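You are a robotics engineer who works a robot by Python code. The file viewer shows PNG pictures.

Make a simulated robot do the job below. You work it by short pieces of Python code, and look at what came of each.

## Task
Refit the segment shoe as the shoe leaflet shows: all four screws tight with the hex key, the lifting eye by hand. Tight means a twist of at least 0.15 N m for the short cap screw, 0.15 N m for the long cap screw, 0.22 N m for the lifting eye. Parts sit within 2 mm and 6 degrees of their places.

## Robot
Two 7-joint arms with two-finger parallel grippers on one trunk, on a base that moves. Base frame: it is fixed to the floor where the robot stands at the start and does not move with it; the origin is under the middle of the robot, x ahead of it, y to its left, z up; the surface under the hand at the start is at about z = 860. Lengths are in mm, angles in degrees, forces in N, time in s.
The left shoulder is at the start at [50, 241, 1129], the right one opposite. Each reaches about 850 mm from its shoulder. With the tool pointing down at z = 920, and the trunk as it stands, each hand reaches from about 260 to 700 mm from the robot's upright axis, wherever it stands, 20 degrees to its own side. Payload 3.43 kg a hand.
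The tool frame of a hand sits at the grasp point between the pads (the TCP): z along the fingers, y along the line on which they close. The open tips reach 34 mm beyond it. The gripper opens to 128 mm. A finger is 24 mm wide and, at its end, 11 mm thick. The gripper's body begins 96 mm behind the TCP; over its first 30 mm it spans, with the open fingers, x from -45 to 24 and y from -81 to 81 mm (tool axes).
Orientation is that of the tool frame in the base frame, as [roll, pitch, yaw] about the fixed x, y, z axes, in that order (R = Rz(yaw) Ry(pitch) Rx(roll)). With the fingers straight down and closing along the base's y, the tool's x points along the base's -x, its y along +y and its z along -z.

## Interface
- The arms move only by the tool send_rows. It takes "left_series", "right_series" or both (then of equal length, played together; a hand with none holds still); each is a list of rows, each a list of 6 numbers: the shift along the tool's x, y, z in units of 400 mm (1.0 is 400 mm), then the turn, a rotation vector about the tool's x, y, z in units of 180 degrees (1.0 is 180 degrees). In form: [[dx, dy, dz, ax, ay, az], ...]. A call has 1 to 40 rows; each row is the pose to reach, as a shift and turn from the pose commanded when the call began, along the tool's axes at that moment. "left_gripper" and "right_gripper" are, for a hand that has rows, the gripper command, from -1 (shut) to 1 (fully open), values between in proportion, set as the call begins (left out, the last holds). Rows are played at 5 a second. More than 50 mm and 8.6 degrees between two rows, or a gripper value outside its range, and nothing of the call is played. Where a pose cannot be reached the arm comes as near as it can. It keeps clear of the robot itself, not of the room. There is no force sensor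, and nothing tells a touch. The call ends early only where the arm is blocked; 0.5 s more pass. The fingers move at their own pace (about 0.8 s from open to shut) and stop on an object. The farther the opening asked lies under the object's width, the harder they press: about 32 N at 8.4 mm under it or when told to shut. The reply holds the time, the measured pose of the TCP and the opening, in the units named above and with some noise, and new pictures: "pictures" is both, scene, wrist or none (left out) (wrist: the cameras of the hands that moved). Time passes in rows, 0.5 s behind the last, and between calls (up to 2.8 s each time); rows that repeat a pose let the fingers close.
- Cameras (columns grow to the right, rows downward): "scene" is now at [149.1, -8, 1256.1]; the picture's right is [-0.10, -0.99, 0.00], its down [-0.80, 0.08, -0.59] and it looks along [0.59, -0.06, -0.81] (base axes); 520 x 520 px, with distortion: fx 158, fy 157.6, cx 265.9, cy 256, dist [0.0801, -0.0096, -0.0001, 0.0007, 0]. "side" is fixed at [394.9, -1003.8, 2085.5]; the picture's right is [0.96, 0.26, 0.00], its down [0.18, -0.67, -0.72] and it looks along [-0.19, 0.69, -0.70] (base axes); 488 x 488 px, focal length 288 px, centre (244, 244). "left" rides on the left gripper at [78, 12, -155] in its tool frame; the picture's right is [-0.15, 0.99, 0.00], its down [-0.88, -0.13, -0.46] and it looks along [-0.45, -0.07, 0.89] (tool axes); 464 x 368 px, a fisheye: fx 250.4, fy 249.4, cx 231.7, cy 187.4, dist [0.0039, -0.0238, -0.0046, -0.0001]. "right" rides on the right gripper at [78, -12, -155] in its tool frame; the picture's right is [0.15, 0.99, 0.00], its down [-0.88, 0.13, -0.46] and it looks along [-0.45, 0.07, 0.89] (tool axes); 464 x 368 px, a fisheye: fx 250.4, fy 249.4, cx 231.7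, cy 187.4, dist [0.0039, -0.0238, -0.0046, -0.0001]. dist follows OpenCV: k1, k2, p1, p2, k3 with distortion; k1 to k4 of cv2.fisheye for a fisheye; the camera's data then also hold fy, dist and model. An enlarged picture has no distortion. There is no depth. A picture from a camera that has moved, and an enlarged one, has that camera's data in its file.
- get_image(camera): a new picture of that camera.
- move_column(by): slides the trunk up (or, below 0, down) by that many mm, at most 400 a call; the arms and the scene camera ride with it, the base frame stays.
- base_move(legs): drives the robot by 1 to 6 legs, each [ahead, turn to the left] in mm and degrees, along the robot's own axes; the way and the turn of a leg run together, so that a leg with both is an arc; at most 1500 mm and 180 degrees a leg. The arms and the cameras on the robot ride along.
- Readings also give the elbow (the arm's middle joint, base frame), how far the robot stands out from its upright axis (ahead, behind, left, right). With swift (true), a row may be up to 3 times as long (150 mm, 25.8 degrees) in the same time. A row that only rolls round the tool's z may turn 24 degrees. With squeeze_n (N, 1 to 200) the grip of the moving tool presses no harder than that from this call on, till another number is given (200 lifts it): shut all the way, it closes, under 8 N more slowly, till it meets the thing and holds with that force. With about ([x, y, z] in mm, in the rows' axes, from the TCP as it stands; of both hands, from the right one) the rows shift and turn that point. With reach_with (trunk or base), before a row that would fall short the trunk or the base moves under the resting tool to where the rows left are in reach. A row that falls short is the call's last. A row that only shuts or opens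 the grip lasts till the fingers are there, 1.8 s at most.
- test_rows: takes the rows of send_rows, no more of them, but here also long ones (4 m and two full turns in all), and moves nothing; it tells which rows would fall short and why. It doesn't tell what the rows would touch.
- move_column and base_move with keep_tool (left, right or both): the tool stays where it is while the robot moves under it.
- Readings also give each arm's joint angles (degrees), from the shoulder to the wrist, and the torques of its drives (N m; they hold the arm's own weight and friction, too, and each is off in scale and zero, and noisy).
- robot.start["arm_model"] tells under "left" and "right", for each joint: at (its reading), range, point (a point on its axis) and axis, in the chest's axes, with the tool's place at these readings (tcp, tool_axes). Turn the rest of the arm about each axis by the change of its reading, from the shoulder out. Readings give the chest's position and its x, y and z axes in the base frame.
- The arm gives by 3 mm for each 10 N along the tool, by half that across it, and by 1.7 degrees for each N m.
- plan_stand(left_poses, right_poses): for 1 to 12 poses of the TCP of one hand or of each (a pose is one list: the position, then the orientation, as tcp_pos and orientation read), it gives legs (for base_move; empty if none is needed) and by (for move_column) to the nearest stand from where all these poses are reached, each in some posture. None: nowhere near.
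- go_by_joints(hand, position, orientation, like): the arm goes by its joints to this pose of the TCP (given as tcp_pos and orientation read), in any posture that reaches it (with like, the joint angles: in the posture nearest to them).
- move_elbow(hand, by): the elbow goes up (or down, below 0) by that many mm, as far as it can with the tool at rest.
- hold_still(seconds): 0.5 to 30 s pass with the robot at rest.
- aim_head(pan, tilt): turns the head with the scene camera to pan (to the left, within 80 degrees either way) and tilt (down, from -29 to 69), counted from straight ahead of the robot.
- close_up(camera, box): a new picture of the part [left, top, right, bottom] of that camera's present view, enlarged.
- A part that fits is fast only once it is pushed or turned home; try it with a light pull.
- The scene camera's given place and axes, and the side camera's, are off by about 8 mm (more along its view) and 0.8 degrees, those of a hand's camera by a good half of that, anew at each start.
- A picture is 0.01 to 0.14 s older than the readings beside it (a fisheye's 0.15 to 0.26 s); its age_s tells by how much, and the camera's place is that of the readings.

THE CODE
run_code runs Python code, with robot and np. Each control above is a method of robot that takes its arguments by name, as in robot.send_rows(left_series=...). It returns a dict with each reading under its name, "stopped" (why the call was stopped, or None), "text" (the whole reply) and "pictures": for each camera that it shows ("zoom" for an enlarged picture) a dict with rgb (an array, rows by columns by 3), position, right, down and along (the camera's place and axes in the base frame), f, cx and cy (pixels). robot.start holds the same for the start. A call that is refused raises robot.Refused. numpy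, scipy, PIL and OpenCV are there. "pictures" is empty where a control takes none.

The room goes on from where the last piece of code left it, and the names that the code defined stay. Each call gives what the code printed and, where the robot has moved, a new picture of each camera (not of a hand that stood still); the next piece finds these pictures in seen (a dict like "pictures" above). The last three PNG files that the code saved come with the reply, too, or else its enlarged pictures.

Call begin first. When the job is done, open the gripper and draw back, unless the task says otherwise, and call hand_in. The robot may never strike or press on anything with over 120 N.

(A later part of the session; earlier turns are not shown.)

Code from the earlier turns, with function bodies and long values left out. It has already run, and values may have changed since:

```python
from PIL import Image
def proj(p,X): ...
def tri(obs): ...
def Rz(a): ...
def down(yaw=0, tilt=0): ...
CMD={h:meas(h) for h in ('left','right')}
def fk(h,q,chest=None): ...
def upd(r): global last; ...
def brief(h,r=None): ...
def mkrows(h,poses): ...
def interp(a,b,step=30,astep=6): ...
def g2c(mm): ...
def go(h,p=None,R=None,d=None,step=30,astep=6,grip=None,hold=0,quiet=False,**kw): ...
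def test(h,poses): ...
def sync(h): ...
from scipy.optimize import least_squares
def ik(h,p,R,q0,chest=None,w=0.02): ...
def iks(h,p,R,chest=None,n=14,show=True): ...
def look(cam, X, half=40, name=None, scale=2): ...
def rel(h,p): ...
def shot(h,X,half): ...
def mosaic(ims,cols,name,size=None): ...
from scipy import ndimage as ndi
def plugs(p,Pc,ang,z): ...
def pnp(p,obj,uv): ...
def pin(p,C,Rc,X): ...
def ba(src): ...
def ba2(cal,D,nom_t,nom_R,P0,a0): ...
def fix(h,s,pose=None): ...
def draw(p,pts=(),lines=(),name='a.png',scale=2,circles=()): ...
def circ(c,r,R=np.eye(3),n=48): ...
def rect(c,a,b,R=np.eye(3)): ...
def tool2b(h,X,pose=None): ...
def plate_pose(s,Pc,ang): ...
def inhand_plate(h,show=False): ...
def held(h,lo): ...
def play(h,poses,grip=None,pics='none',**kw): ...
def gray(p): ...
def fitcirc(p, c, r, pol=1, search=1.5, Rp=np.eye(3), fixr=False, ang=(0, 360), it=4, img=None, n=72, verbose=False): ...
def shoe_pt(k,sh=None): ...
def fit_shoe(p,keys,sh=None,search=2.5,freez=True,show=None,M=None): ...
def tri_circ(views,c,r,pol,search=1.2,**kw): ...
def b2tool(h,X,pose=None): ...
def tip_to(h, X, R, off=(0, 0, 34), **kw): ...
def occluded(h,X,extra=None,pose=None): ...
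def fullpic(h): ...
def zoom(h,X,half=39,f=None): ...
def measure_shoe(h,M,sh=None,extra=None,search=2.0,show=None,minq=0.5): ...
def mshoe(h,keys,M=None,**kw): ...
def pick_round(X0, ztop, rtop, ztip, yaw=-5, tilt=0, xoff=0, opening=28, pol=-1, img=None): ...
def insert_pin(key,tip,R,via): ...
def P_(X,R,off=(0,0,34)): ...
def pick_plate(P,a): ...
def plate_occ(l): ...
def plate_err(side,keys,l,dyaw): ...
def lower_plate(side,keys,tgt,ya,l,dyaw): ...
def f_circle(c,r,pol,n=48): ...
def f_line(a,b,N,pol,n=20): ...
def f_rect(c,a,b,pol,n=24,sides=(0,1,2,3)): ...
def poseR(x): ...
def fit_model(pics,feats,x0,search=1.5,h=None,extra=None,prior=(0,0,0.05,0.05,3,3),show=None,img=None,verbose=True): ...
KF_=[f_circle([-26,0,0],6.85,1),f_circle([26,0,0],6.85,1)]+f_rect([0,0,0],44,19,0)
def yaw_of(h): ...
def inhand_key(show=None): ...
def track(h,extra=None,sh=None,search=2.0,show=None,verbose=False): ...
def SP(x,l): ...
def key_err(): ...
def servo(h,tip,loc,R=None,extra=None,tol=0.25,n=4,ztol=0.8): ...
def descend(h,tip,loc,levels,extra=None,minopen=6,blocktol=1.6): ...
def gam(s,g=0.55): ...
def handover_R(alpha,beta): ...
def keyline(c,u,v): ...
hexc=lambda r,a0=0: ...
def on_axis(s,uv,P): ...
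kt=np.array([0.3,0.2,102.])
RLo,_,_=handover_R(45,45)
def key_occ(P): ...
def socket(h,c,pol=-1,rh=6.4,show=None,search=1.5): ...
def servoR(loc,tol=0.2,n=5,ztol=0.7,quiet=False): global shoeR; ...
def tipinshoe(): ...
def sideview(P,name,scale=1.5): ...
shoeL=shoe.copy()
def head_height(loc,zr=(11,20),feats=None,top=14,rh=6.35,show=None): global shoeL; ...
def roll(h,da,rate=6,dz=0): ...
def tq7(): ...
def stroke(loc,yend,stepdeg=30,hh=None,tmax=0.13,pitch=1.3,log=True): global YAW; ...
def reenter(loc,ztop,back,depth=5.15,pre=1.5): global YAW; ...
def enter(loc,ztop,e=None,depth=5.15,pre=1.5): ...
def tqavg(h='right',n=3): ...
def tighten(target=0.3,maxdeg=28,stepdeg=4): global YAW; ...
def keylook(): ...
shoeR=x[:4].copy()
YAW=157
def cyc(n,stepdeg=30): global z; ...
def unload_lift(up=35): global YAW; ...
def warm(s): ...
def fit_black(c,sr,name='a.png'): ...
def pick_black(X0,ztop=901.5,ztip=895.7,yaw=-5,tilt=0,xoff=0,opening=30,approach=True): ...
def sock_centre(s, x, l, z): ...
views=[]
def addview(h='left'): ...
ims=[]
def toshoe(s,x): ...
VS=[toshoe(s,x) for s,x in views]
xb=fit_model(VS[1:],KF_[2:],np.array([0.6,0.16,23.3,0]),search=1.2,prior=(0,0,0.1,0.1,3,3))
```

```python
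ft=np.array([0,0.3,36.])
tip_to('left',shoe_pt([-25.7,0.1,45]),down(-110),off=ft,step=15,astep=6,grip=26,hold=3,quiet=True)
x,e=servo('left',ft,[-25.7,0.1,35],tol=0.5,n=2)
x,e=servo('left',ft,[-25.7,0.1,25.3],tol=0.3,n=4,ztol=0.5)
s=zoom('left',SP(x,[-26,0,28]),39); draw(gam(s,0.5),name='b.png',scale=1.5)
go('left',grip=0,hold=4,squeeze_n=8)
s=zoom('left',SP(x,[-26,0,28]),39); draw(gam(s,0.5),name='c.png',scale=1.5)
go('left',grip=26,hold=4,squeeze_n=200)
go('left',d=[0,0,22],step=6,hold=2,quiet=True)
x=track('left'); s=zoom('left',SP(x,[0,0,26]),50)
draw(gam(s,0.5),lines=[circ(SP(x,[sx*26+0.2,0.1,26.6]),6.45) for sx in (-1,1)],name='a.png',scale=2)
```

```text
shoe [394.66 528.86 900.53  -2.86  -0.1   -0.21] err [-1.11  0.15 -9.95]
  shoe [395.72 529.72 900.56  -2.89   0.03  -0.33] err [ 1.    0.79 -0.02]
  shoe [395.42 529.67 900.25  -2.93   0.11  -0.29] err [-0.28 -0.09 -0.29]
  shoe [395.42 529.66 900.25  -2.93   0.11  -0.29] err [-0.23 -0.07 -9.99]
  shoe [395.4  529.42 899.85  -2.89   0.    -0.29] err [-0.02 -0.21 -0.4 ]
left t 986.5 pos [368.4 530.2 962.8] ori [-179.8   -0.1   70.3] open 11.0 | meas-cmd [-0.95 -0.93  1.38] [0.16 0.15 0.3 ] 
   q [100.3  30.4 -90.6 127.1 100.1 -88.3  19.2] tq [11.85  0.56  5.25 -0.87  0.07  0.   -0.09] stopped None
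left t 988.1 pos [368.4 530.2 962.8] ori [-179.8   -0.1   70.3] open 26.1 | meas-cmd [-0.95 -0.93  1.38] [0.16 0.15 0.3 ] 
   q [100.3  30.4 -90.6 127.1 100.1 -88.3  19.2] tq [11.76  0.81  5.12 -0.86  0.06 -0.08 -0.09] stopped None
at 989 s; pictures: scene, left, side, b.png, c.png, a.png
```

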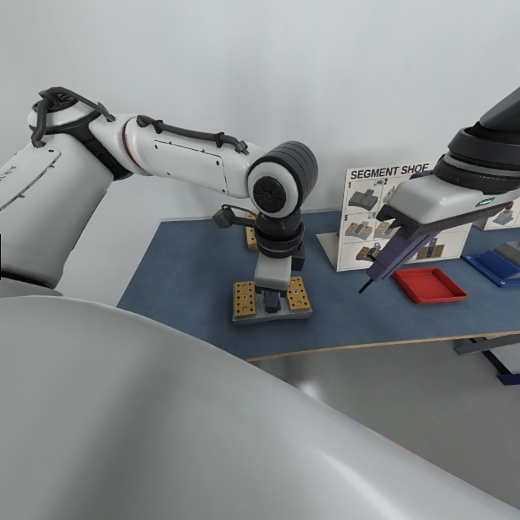

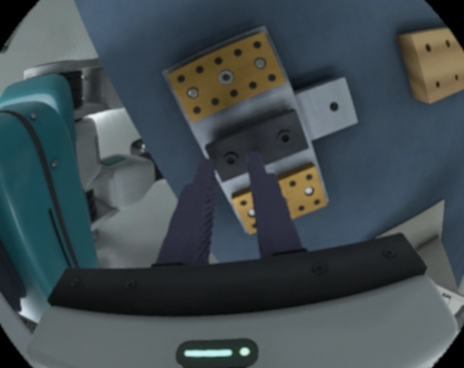

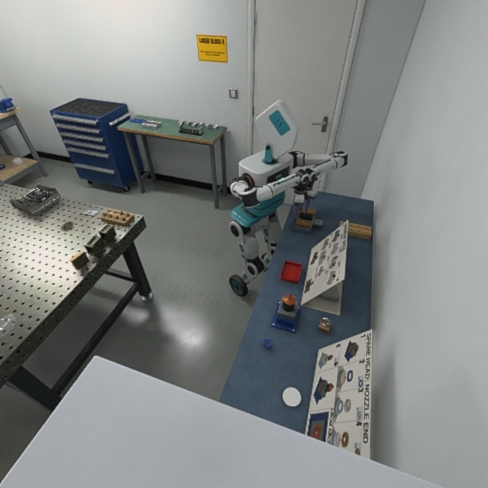

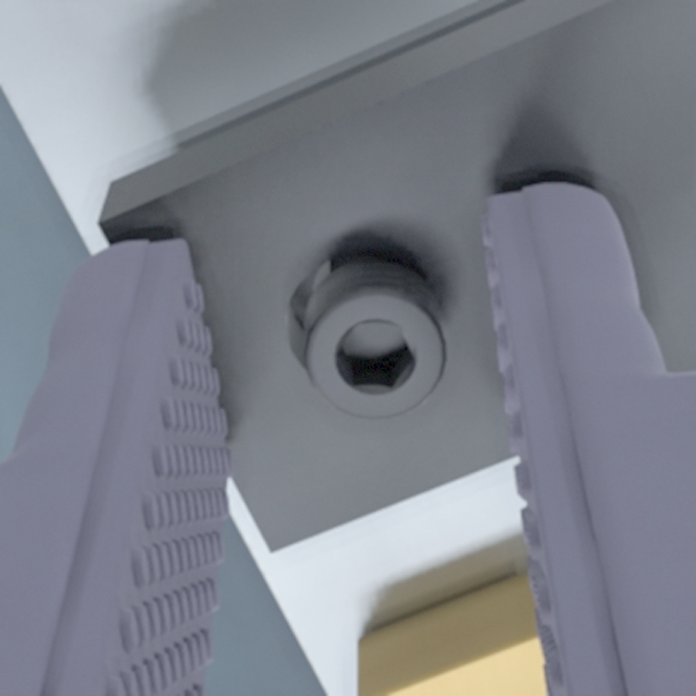

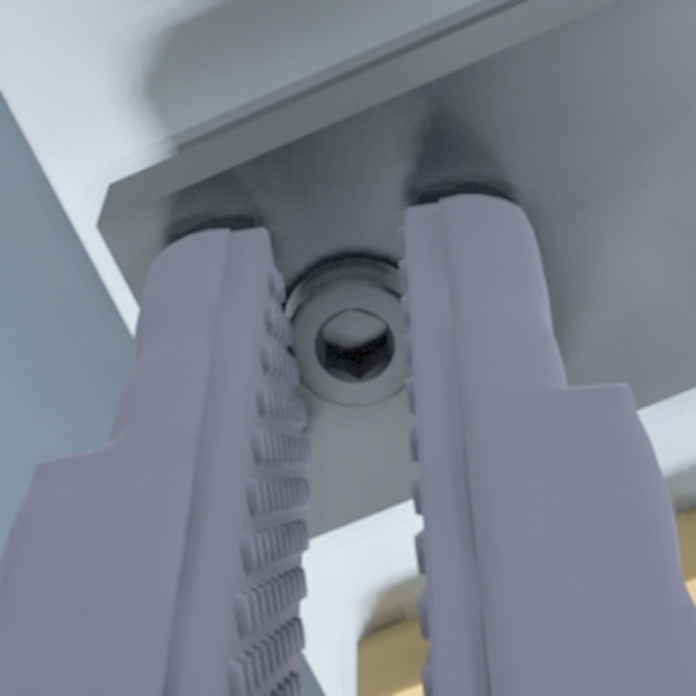

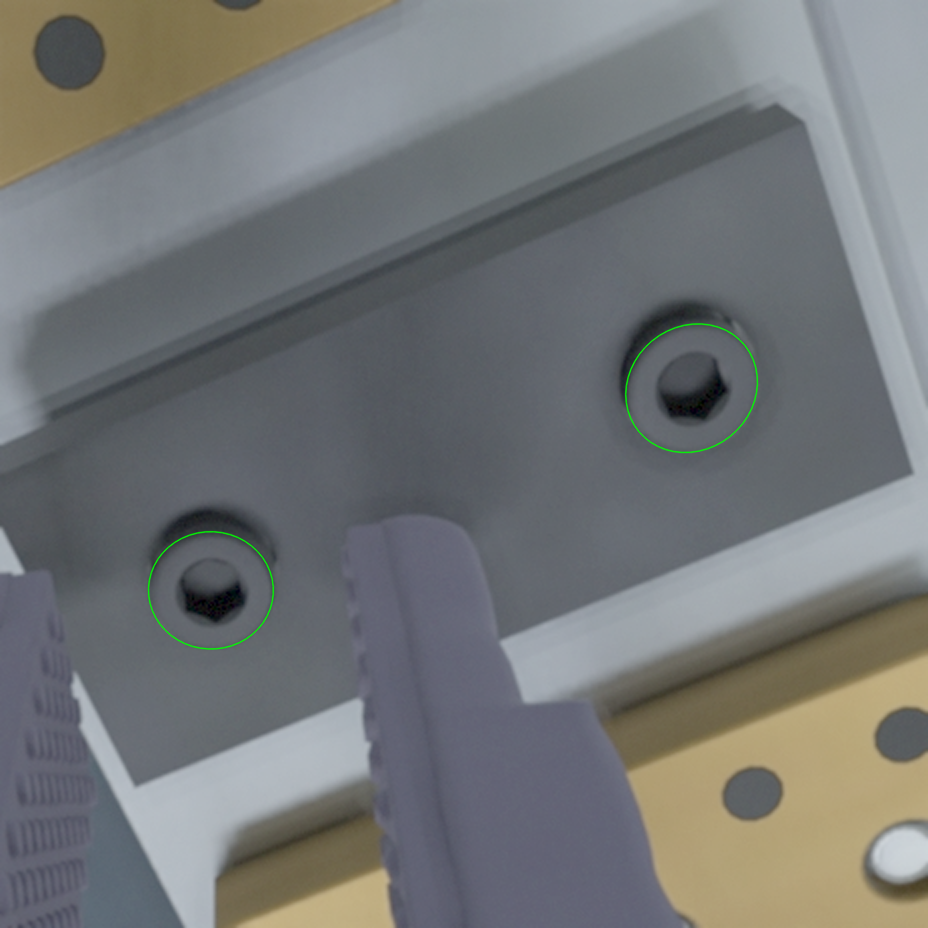

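```python
def hexangle(s,c,show=None):
    # black socket: dark hexagon seen on the far side
    g=ndi.gaussian_filter(gray(gam(s,0.5)),0.6); az=np.degrees(np.arctan2(*(np.array(c)-s['position'])[1::-1]))
    a=np.radians(az+np.arange(-75,76,2.5)); rs=np.arange(1.8,4.4,0.04)
    X=np.array(c)+np.stack([np.cos(a)[:,None]*rs,np.sin(a)[:,None]*rs,0*a[:,None]*rs],-1)
    uv=proj(s,X.reshape(-1,3)); v=ndi.map_coordinates(g,[uv[:,1],uv[:,0]],order=1).reshape(len(a),-1)
    dv=ndi.gaussian_filter1d(v,2.5,axis=1,order=1,mode='nearest'); r=rs[dv.argmax(1)]
    P=np.c_[r*np.cos(a),r*np.sin(a)]; best=[]
    for th0 in (0,15,30,45):
        def f(q):
            d=P-q[:2]; an=np.arctan2(d[:,1],d[:,0]); return np.r_[np.linalg.norm(d,axis=1)*np.cos(((an-np.radians(q[2]))%(np.pi/3))-np.pi/6)-q[3],0.3*q[:2],2*(q[3]-3.0)]
        o=least_squares(f,[0,0,th0,3.0],loss='soft_l1',f_scale=0.08); best.append((o.cost,o.x))
    best.sort(key=lambda b:b[0]); q=best[0][1]; print('  hex',q,'angle %.1f'%(q[2]%60),'costs',[round(b[0],3) for b in best])
    im=draw(gam(s,0.5),lines=[np.array(c)+[q[0],q[1],0]+hexc(q[3]/0.866,q[2])],name=None,scale=4); u=np.clip((proj(s,np.array(c))*4).astype(int),200,1655)
    return q[2]%60,im[u[1]-200:u[1]+200,u[0]-200:u[0]+200]
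ims=[];ANG={}
for sx in (-1,1):
    c=SP(x,[sx*26+0.2,0.1,26.7]); s=zoom('left',c,39); ANG[sx],im=hexangle(s,c); ims.append(im)
Image.fromarray(np.hstack(ims)).save('a.png')
go('left',d=[0,0,45],step=15,quiet=True,grip=128)
go('left',[480,620,1040],down(-40),step=25,astep=7,quiet=True)
go('left',[525,625,1005],RLo,step=20,astep=7,hold=1)
```

```text
hex [ 0.24 -0.19  8.46  3.05] angle 8.5 costs [np.float64(0.308), np.float64(0.308), np.float64(0.308), np.float64(0.308)]
  hex [ 0.12  0.03 29.27  3.  ] angle 29.3 costs [np.float64(0.131), np.float64(0.131), np.float64(0.131), np.float64(0.131)]
left t 996.7 pos [ 524.8  624.4 1006.1] ori [-179.9   45.1   45. ] open 128.2 | meas-cmd [-0.2 -0.6  1.1] [-0.02  0.12 -0.07] 
   q [ 85.   74.  -80.5 103.  133.1 -82.1 -75. ] tq [ 9.85  1.2   6.23 -0.09  1.06  0.06 -0.11] stopped None
at 997 s; pictures: scene, left, side, a.png
```

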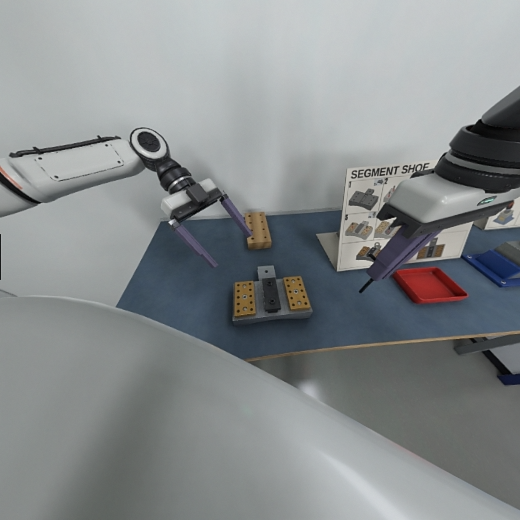

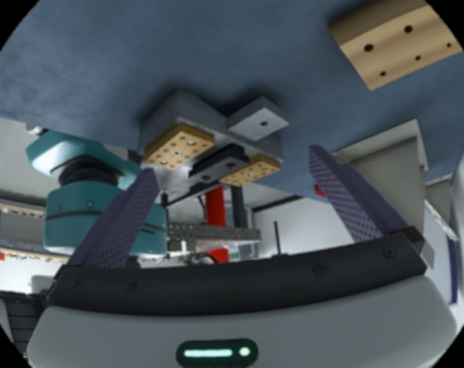

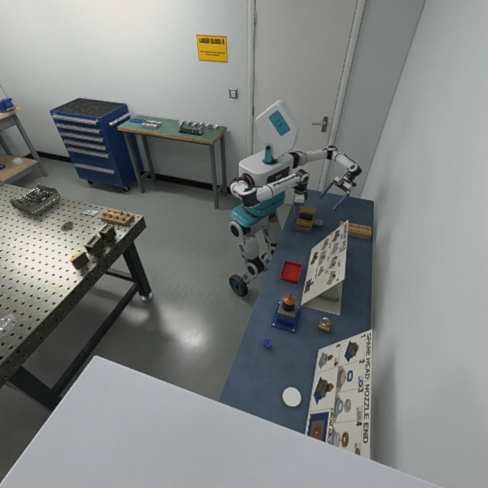

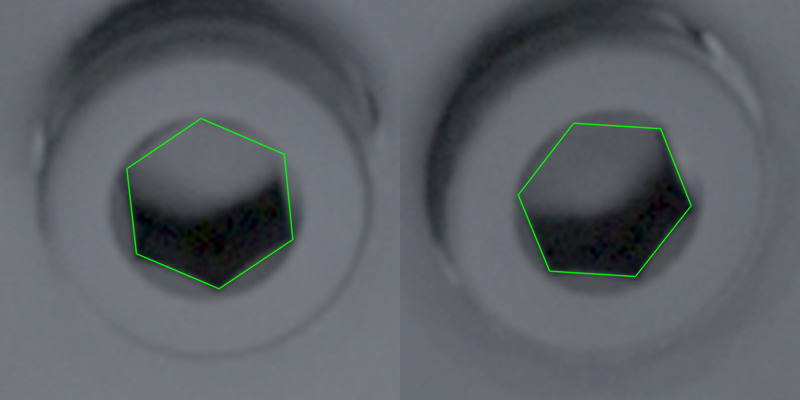

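```python
T=SP(np.r_[shoeR,0,0],[-25.8,0,62]); print(T,YAW)
tip_to('right',T+[0,-60,15],down(60),off=kt,step=20,astep=7,quiet=True)
tip_to('right',T,down(100),off=kt,step=15,astep=7,hold=2); YAW=100
x=track('right',key_occ,sh=shoeR,search=3,verbose=True); shoeR=x[:4].copy()
ims=[]
for sx in (-1,1):
    c=SP(x,[sx*26+0.2,0.1,26.7]); s=zoom('right',c,39); a_,im=hexangle(s,c); ims.append(im)
Image.fromarray(np.hstack(ims)).save('a.png')
```

```text
[368.63 529.41 963.8 ] 9
right t 1000.4 pos [ 368.8  530.4 1068.7] ori [-179.9    0.2  -80.3] open 5.3 | meas-cmd [0.02 0.66 2.9 ] [ 0.21 -0.06 -0.3 ] 
   q [107.6  -1.4 -78.2  95.7 108.9 -98.8 -31.7] tq [ 9.82  1.76  6.28 -1.91 -0.06  0.07  0.06] stopped None
fit [393.5  527.94 900.21  -3.58  -0.26   0.39] n 371 med 0.061 | per feat -0.02(24) 0.06(24) 0.02(24) 0.02(24) 0.04(24) 0.04(24) 0.02(24) 0.02(24) 0.02(24) 0.00(24) - - - - 0.04(24) -0.02(11) 0.06(24) 0.02(24) 0.02(24) 0.02(24)
  hex [-0.13 -0.14 10.68  3.  ] angle 10.7 costs [np.float64(0.032), np.float64(0.032), np.float64(0.032), np.float64(0.032)]
  hex [-0.2  -0.04 27.78  3.05] angle 27.8 costs [np.float64(0.057), np.float64(0.057), np.float64(0.057), np.float64(0.057)]
at 1000 s; pictures: scene, right, side, a.png
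```

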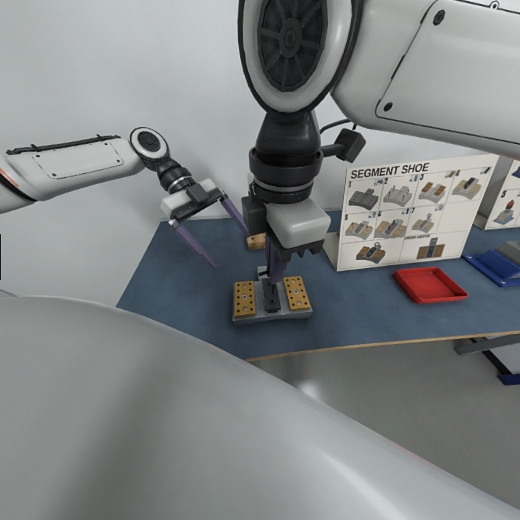

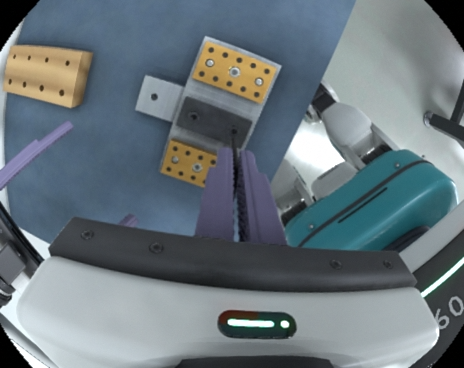

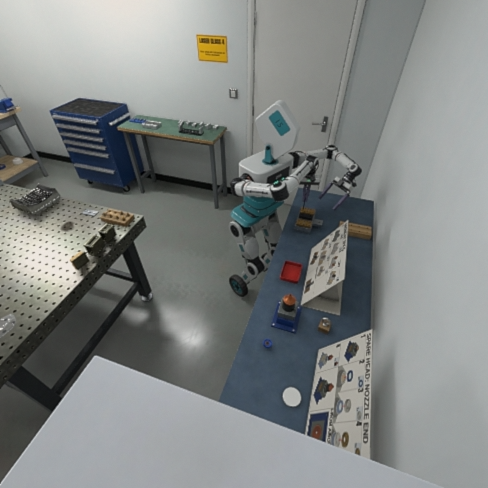

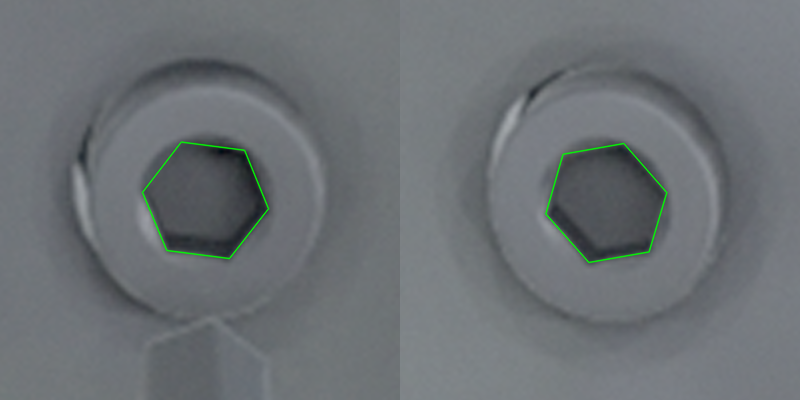

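```python
roll('right',190-YAW,20); YAW=190
go('right',d=[0,0,-25],step=8,hold=1,quiet=True)
z=26.75; loc=[-25.9,0.0]
x,e=servoR([loc[0],loc[1],z+4],tol=0.5,n=1)
x,e=servoR([loc[0],loc[1],z+1.5],tol=0.3,n=3)
ok=enter(loc,z,e); print(ok)
def bview(name='hh.png'):
    P=shoe_pt([0,0,25],shoeL); s=zoom('left',P,39); im=draw(gam(s,0.45),name=None,scale=2)
    if name: Image.fromarray(im[::-1,::-1]).save(name)
    return im[::-1,::-1]
if ok:
    i0=bview(None)
    r=stroke(loc,-50,24); print(r,YAW)
    print(tipinshoe()); i1=bview(None); Image.fromarray(np.vstack([i0[280:620],i1[280:620]])).save('hh.png')
```

```text
shoe [394.63 526.52 901.27  -3.59  -0.48  -0.39] err [-0.54 -1.2  -6.97]
  shoe [394.19 527.13 900.39  -3.62  -0.48  -0.26] err [-0.37  0.62 -0.82]
  shoe [394.19 527.13 900.39  -3.62  -0.48  -0.25] err [-0.35  0.6  -3.32]
  shoe [393.84 526.69 900.68  -3.62  -0.49  -0.43] err [-0.43 -0.43  0.21]
  shoe [393.59 526.75 901.45  -3.61  -0.54  -0.37] err [-0.36 -0.05  0.86]
  shoe [394.3  526.55 902.09  -3.62  -0.5   -0.39] err [ 0.6  -0.23  0.89]
  entered: tip [-26.05  -0.15  21.76] depth 4.99 tq [9.96, -0.21, 5.85, -0.97, 0.65, -0.25, 0.01]
True
   yaw 166 j7 -97 tq 0.06 open 5.3   yaw 142 j7 -73 tq 0.05 open 5.3   yaw 118 j7 -50 tq 0.05 open 5.3   yaw 94 j7 -27 tq 0.08 open 5.3   yaw 70 j7 -4 tq -0.01 open 5.3   yaw 46 j7 19 tq -0.03 open 5.3   yaw 22 j7 42 tq 0.07 open 5.3   yaw -2 j7 64 tq 0.03 open 5.3   yaw -26 j7 87 tq 0.04 open 5.3   yaw -50 j7 108 tq 0.05 open 5.3
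True -50
(array([-25.97,  -0.05,  21.38]), array([393.6 , 526.01, 899.86,  -6.32,  -0.63,  -0.53]))
at 1021 s; pictures: scene, right, side, hh.png
```

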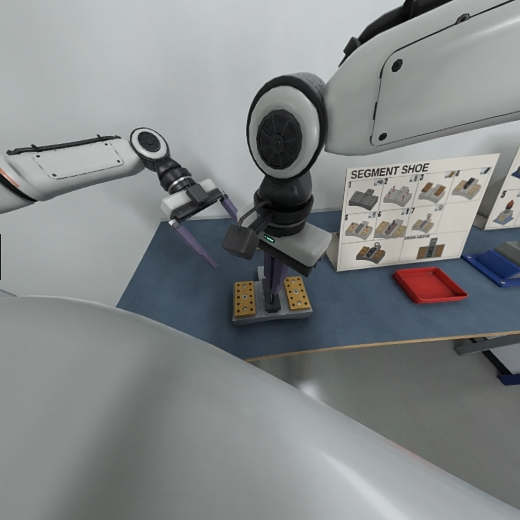

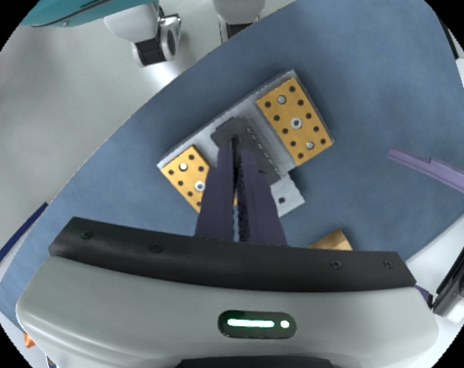

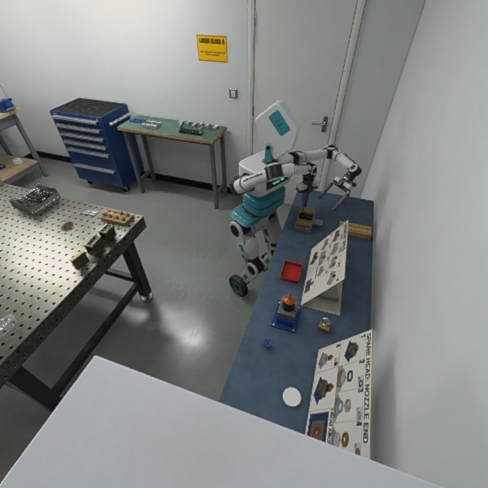

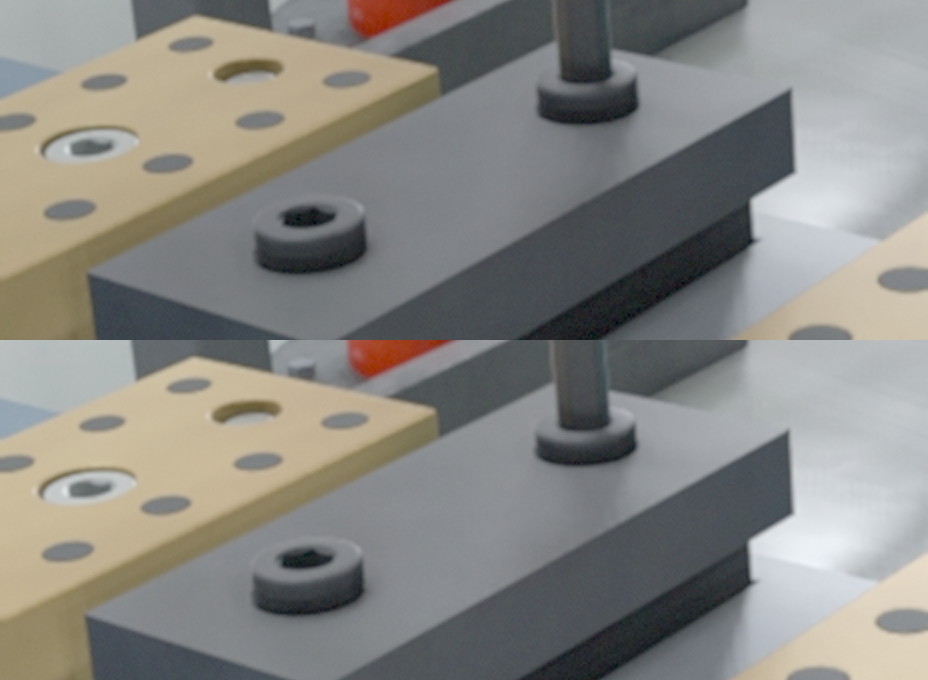

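```python
z=25.92; loc=[-26.0,-0.05]
def cycB(n,stepdeg=24):
    global z
    ims=[]
    for k in range(n):
        ok=reenter(loc,z,240); print(ok,YAW,'shoeR',shoeR)
        if not ok: return False
        r=stroke(loc,YAW-240,stepdeg,log=False)
        ims.append(bview(None)[280:620]); Image.fromarray(np.vstack(ims)).save('hh.png')
        print('stroke',r,'yaw',YAW,'tq',tq7())
        if not r: return False
        z-=0.833
    return True
cycB(2); print(z)
```

```text
entered: tip [-25.86   0.09  20.82] depth 5.10 tq [8.83, 0.29, 4.54, -1.21, 0.22, -0.41, 0.0]
True 190 shoeR [393.71 527.57 900.94  -3.56]

stroke True yaw -50 tq 0.05
  entered: tip [-25.85   0.09  20.05] depth 5.03 tq [9.16, -0.3, 4.92, -1.35, 0.0, 0.1, 0.02]
True 190 shoeR [394.22 527.93 901.57  -3.58]

stroke True yaw -50 tq 0.08
24.254000000000005
at 1061 s; pictures: scene, side, hh.png
```

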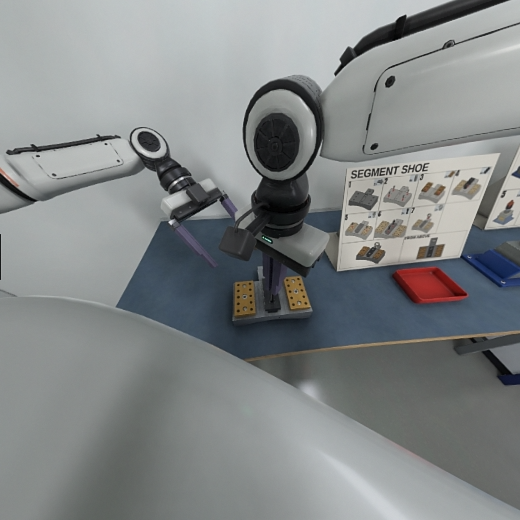

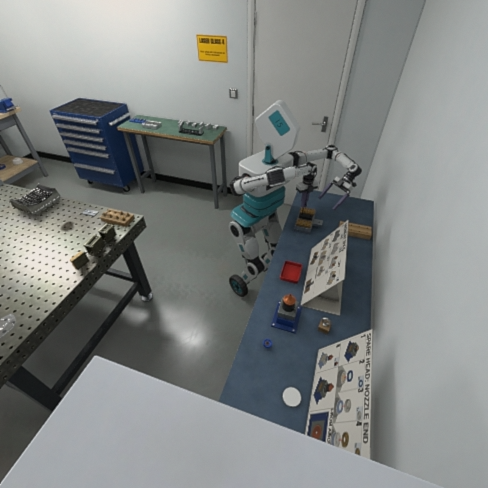

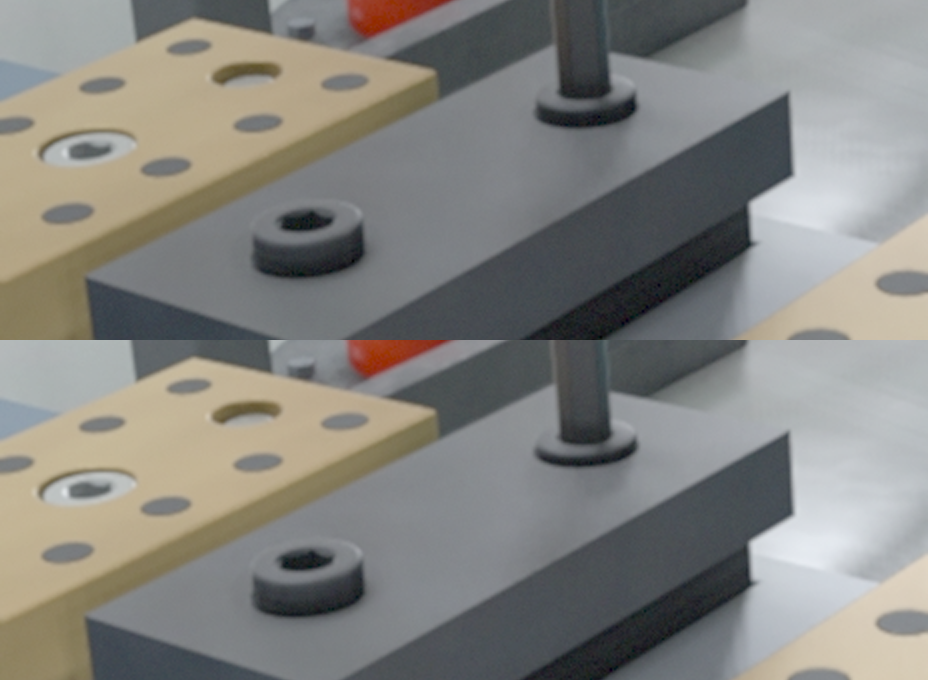

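```python
cycB(2,20); print(z)
```

```text
entered: tip [-25.9    0.19  19.26] depth 4.99 tq [9.54, -0.34, 5.75, -1.17, 0.08, 0.54, 0.02]
True 190 shoeR [394.91 528.54 901.23  -3.63]

stroke True yaw -50 tq 0.07
  entered: tip [-25.86  -0.06  18.42] depth 5.00 tq [8.92, 0.19, 4.74, -0.84, 0.38, -0.03, -0.02]
True 190 shoeR [393.92 527.7  901.65  -3.51]

stroke True yaw -50 tq -0.01
22.588000000000008
at 1107 s; pictures: scene, side, hh.png
```

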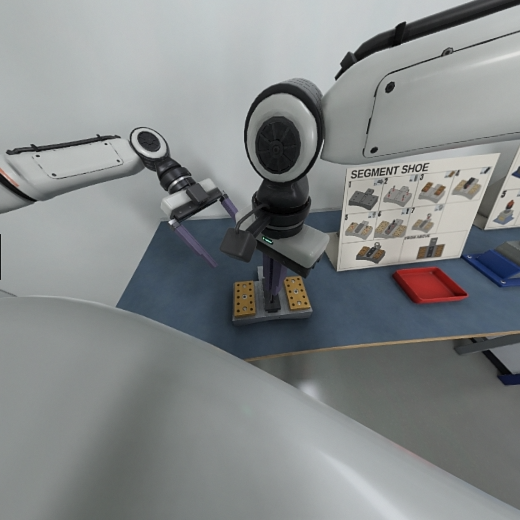

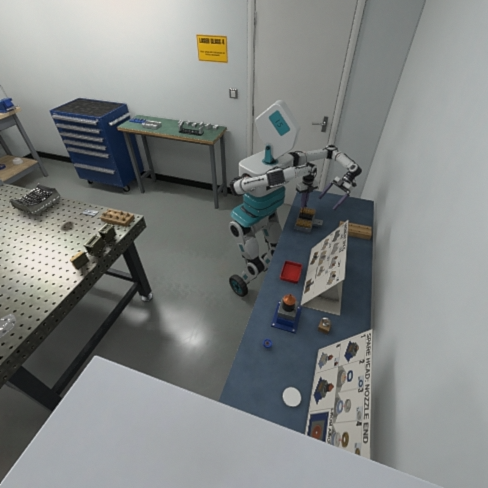

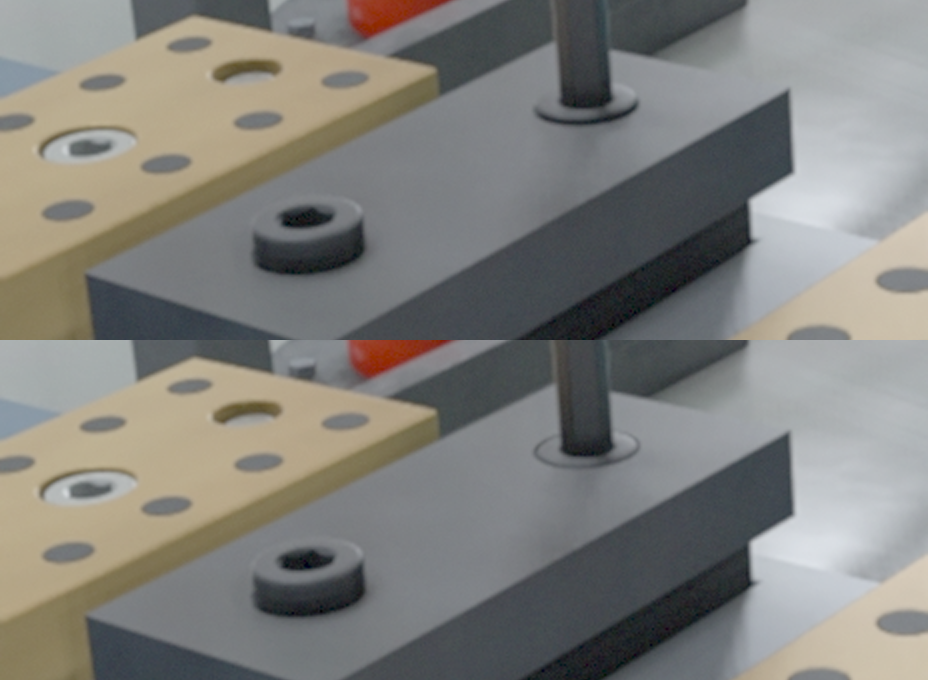

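```python
def finish():
    global z
    ok=reenter(loc,z,240); print(ok,YAW)
    if not ok: return
    r=stroke(loc,YAW-120,15,tmax=0.125)
    if r:
        z-=0.42
        ok=reenter(loc,z,120); print(ok,YAW)
        if ok: r=stroke(loc,YAW-180,9,tmax=0.125); print(r,YAW)
finish()
```

```text
on the rim [-25.32  -0.66  22.41]
  on the rim [-26.41   1.1   22.36]
  on the rim [-25.89  -0.94  22.49]
  entered: tip [-25.84   0.06  17.61] depth 4.98 tq [9.67, 0.45, 5.43, -1.11, -0.11, -0.06, -0.01]
True 190
   yaw 175 j7 -105 tq 0.04 open 5.3   yaw 160 j7 -90 tq 0.06 open 5.3   yaw 145 j7 -75 tq -0.05 open 5.3   yaw 130 j7 -60 tq 0.06 open 5.3   yaw 115 j7 -46 tq 0.04 open 5.3   yaw 100 j7 -31 tq 0.05 open 5.3   yaw 85 j7 -16 tq 0.03 open 5.3   yaw 70 j7 -2 tq 0.06 open 5.3
  entered: tip [-25.94  -0.04  17.04] depth 5.13 tq [9.41, -0.13, 4.76, -1.02, 0.06, 0.03, 0.02]
True 190
   yaw 181 j7 -111 tq 0.06 open 5.3   yaw 172 j7 -102 tq 0.06 open 5.3   yaw 163 j7 -93 tq 0.06 open 5.3   yaw 154 j7 -84 tq 0.06 open 5.3   yaw 145 j7 -75 tq 0.04 open 5.3   yaw 136 j7 -67 tq 0.01 open 5.3   yaw 127 j7 -57 tq 0.04 open 5.3   yaw 118 j7 -49 tq 0.01 open 5.3   yaw 109 j7 -40 tq -0.02 open 5.3   yaw 100 j7 -31 tq 0.14 open 5.3 <- resistance
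False 100
at 1145 s; pictures: scene, right, side, 2493_zoom.png, 2496_zoom.png, 2497_zoom.png
```

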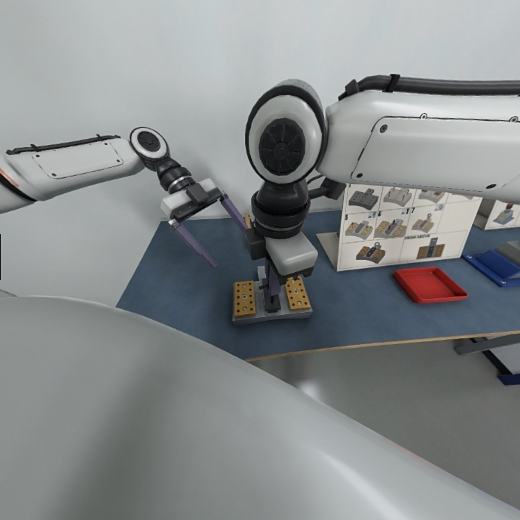

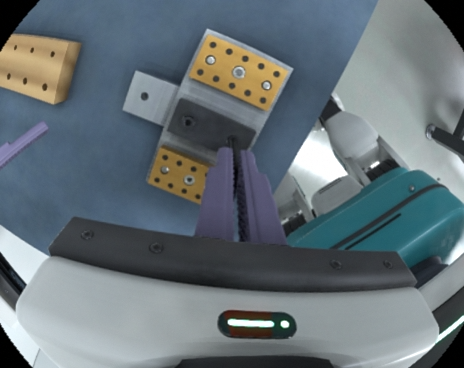

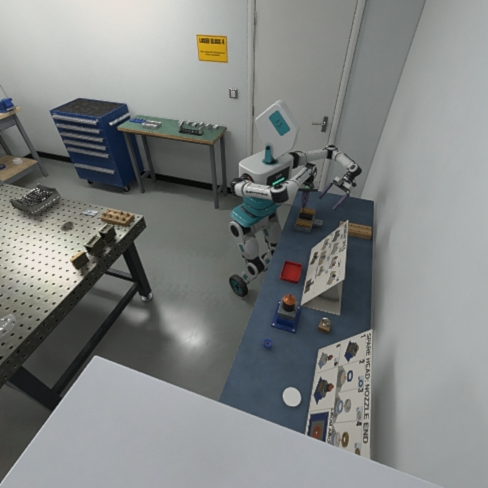

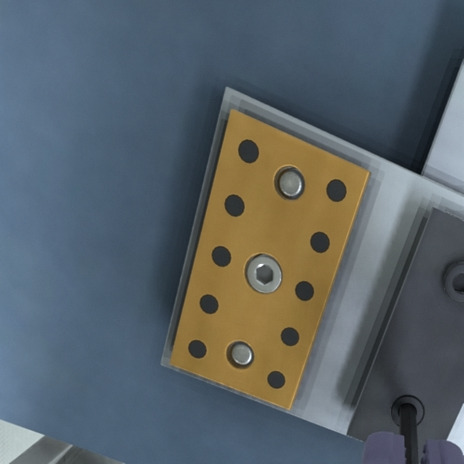

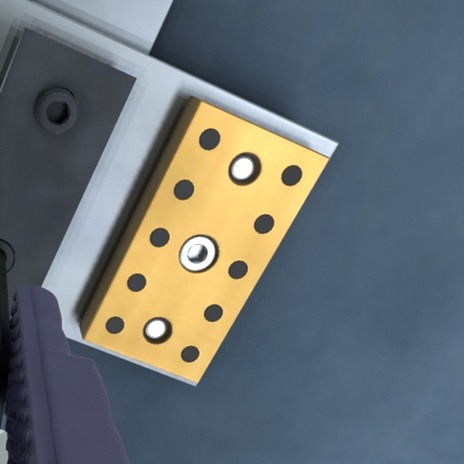

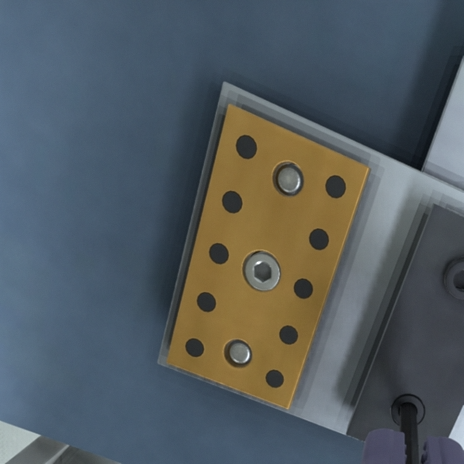

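```python
t=tighten(0.32,54,6)
if t>=0.29: unload_lift(30)
```

```text
yaw 94 j7 -25.3 tq 0.13 (first 0.14) open 5.3 tip [-25.99   0.19  16.74] shoe [393.22 527.33 899.74  -4.14]
   yaw 88 j7 -19.4 tq 0.15 (first 0.18) open 5.3 tip [-25.93   0.24  16.67] shoe [393.08 527.35 899.73  -4.06]
   yaw 82 j7 -13.8 tq 0.20 (first 0.21) open 5.3 tip [-25.92   0.31  16.52] shoe [392.98 527.25 899.8   -4.19]
   yaw 76 j7 -8.2 tq 0.21 (first 0.24) open 5.3 tip [-25.93   0.29  16.65] shoe [393.05 527.1  899.83  -4.42]
   yaw 70 j7 -2.5 tq 0.24 (first 0.25) open 5.3 tip [-25.92   0.34  16.56] shoe [392.96 526.99 899.85  -4.65]
   yaw 64 j7 3.9 tq 0.25 (first 0.28) open 5.3 tip [-25.82   0.36  16.73] shoe [392.93 527.22 899.79  -4.29]
   yaw 58 j7 9.6 tq 0.29 (first 0.31) open 5.3 tip [-25.7    0.27  16.01] shoe [392.71 527.29 900.37  -4.55]
   yaw 52 j7 15.3 tq 0.32 (first 0.35) open 5.3 tip [-25.72   0.35  16.45] shoe [392.74 527.25 899.98  -4.54]
   yaw 46 j7 21.2 tq 0.37 (first 0.39) open 5.4 tip [-25.56   0.35  16.9 ] shoe [392.57 527.24 899.54  -4.64]
49 0.04
right t 1159.4 pos [ 367.9  530.4 1029.8] ori [ 179.8    0.  -131.3] open 5.1 | meas-cmd [0.28 0.68 2.13] [ 0.13  0.15 -0.3 ] 
   q [110.5  -0.4 -87.6  99.1 110.8 -88.8  18.6] tq [10.58  1.25  6.55 -2.57  0.08 -0.12 -0.02] stopped None
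(array([-27.03,   0.26,  24.06]), array([394.17, 527.62, 901.54,  -3.81,   0.13,   0.13])) [10.58, 1.25, 6.55, -2.57, 0.08, -0.12, -0.02]
right t 1160.6 pos [ 369.4  529.4 1059.6] ori [ 179.8    0.1 -131.3] open 5.1 | meas-cmd [ 1.78 -0.32  1.93] [ 0.21  0.08 -0.3 ] 
   q [112.6  -0.3 -84.6  96.7 113.3 -92.1  17.4] tq [10.34  1.92  6.3  -2.95  0.07 -0.13 -0.04] stopped None
at 1161 s; pictures: scene, right, side, 2562_zoom.png, 2569_zoom.png, 2570_zoom.png
```

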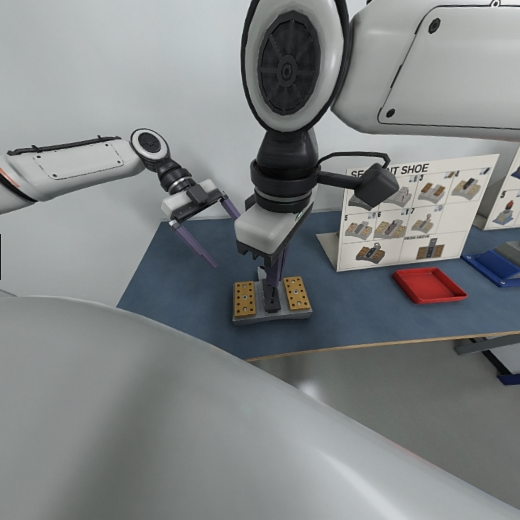

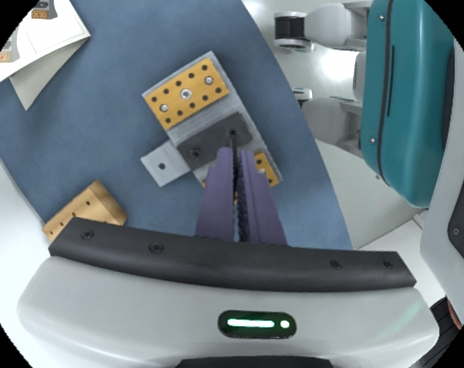

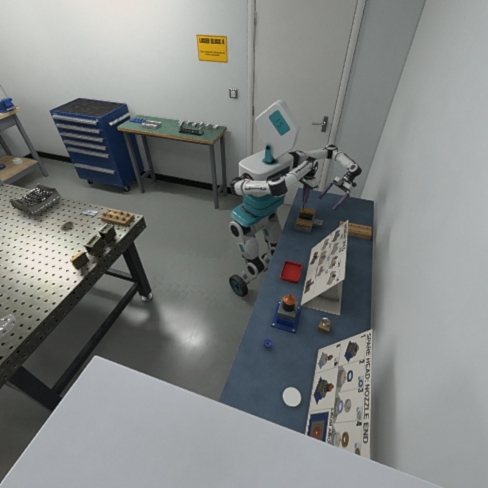

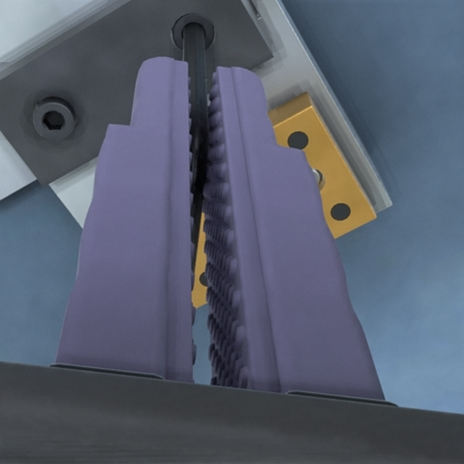

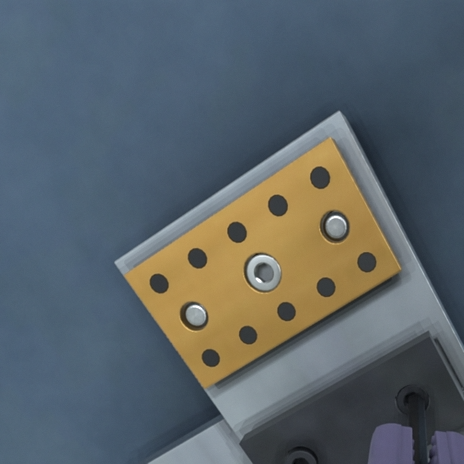

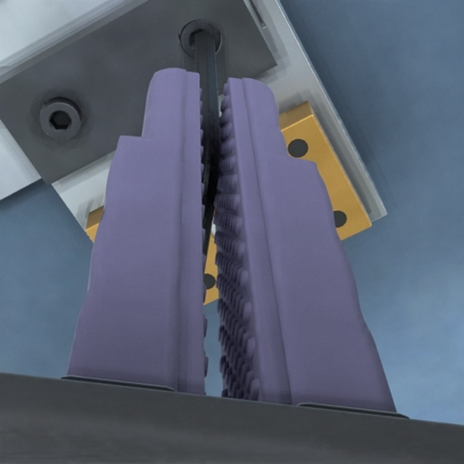

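```python
T=SP(np.r_[shoeR,0,0],[26,0,60])
tip_to('right',T,down(100),off=kt,step=15,astep=7,hold=2); YAW=100
x=track('right',key_occ,sh=shoeR,search=3); shoeR=x[:4].copy(); print(x)
c=SP(x,[26.1,0.05,26.7]); s=zoom('right',c,39); a_,im=hexangle(s,c)
Rt=CMD['right'][1]
im2=draw(gam(s,0.5),lines=[np.array([tool2b('right',np.array(kt)+v) for v in hexc(3.46,0)])],name=None,scale=4); u=(proj(s,tool2b('right',kt))*4).astype(int)
Image.fromarray(np.hstack([im,im2[u[1]-200:u[1]+200,u[0]-200:u[0]+200]])).save('a.png')
```

```text
right t 1162.6 pos [ 420.8  526.9 1065.5] ori [179.8   0.2 -80.1] open 5.1 | meas-cmd [0.8  0.42 1.42] [ 0.16  0.23 -0.1 ] 
   q [107.8  -5.7 -81.6  82.8 107.2 -98.5 -41.2] tq [11.45  2.08  6.34 -1.84 -0.08  0.07  0.03] stopped None
[394.29 527.61 901.92  -3.81  -0.21   0.02]
  hex [ -0.38   0.08 -31.67   3.02] angle 28.3 costs [np.float64(0.023), np.float64(0.023), np.float64(0.023), np.float64(0.023)]
at 1163 s; pictures: scene, right, side, a.png
```

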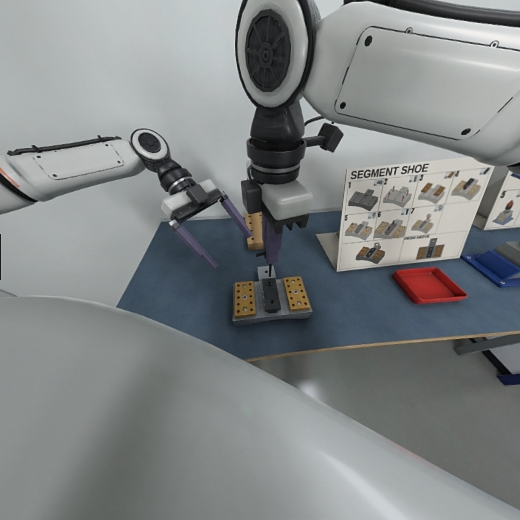

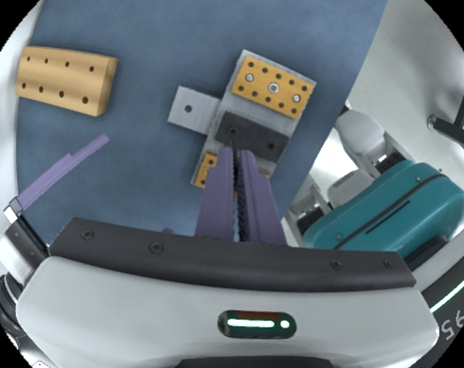

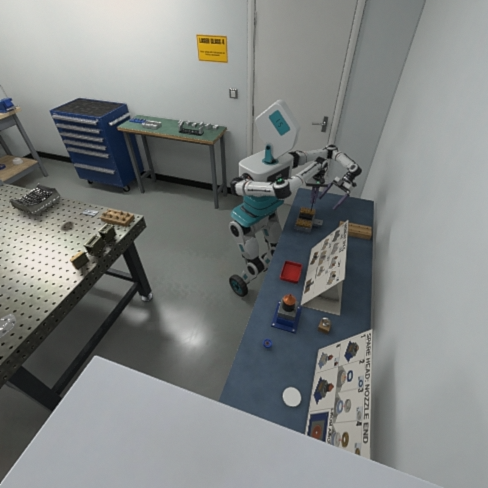

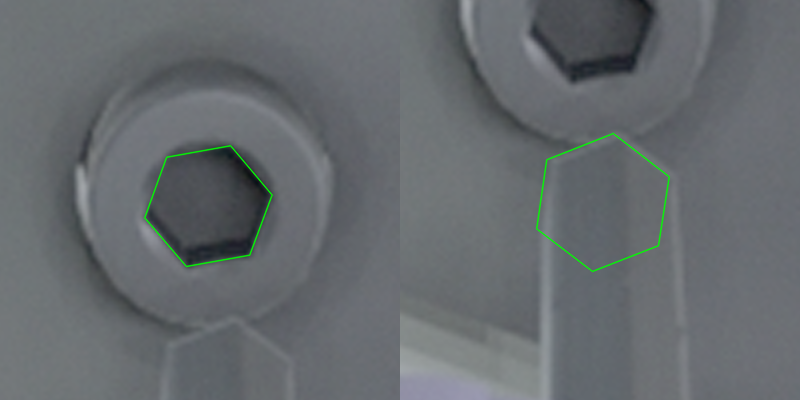

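```python
roll('right',148.3-YAW,20); YAW=148.3
go('right',d=[0,0,-22],step=8,hold=1,quiet=True)
z=26.75; loc=[25.85,0.1]
x,e=servoR([loc[0],loc[1],z+4],tol=0.5,n=1)
x,e=servoR([loc[0],loc[1],z+1.5],tol=0.3,n=3)
ok=enter(loc,z,e); print(ok)
if ok:
    r=stroke(loc,-54,26); print(r,YAW); z-=0.70; loc=[26.0,0.05]
    if r: cycB(1); print(z)
```

```text
shoe [394.93 527.13 900.47  -3.6   -0.39  -0.07] err [ 0.55 -0.33 -8.82]
  shoe [394.87 526.96 901.04  -3.66  -0.4   -0.03] err [-0.05 -0.2   0.55]
  shoe [394.86 526.99 900.94  -3.64  -0.39  -0.01] err [-0.04 -0.18 -2.06]
  shoe [394.55 526.65 900.56  -3.64  -0.36  -0.09] err [-0.35 -0.35 -0.35]
  shoe [394.51 527.43 900.61  -3.64  -0.38  -0.1 ] err [-0.15  0.68 -0.05]
  shoe [394.32 527.22 901.3   -3.65  -0.39  -0.07] err [-0.22 -0.    0.67]
  entered: tip [26.06  0.37 21.72] depth 5.03 tq [9.75, 0.79, 5.05, -1.21, -0.07, 0.04, 0.02]
True
   yaw 122 j7 -62 tq 0.01 open 5.1   yaw 96 j7 -37 tq 0.06 open 5.1   yaw 70 j7 -11 tq 0.05 open 5.1   yaw 44 j7 15 tq 0.05 open 5.1   yaw 18 j7 40 tq 0.04 open 5.1   yaw -8 j7 65 tq 0.08 open 5.1   yaw -34 j7 90 tq 0.05 open 5.1   yaw -54 j7 110 tq 0.06 open 5.1
True -54.0
  entered: tip [25.93  0.11 20.73] depth 5.32 tq [10.22, 0.42, 5.65, -0.7, 0.01, 0.06, 0.01]
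True 186.0 shoeR [394.91 527.47 900.73  -4.07]

stroke True yaw -54.0 tq 0.05
25.217000000000002
at 1201 s; pictures: scene, right, side, hh.png
```

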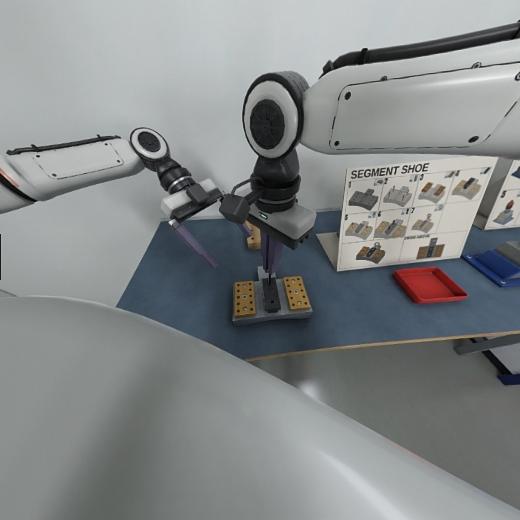

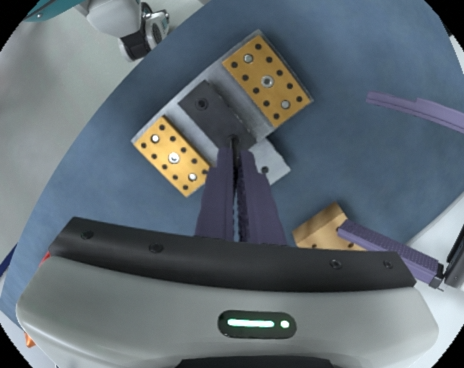

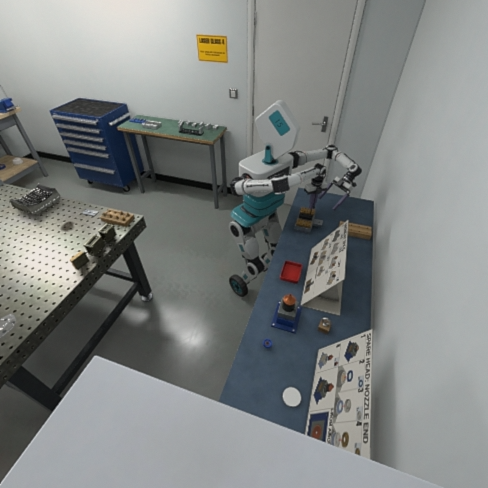

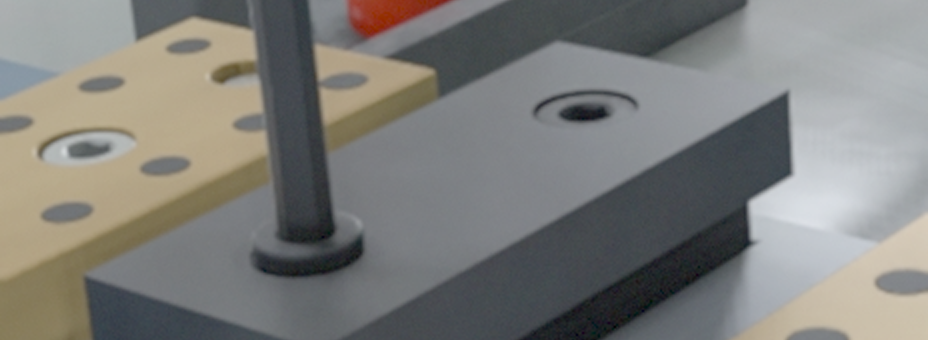

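```python
z=25.15
cycB(3,24); print(z)
```

```text
entered: tip [25.96  0.1  20.04] depth 5.11 tq [9.37, 0.7, 4.67, -0.68, -0.26, 0.19, 0.05]
True 186.0 shoeR [394.21 527.5  901.79  -3.81]

stroke True yaw -54.0 tq 0.05
  entered: tip [25.99  0.03 19.22] depth 5.10 tq [9.19, 0.68, 3.9, -0.97, -0.09, -0.29, 0.0]
True 186.0 shoeR [394.47 527.38 901.86  -3.68]

stroke True yaw -54.0 tq 0.04
  entered: tip [26.01  0.24 18.57] depth 4.91 tq [10.04, -0.02, 5.48, -0.83, 0.29, -0.17, 0.03]
True 186.0 shoeR [393.18 527.   902.46  -3.67]

stroke True yaw -54.0 tq 0.02
22.651000000000003
at 1263 s; pictures: scene, side, hh.png
```

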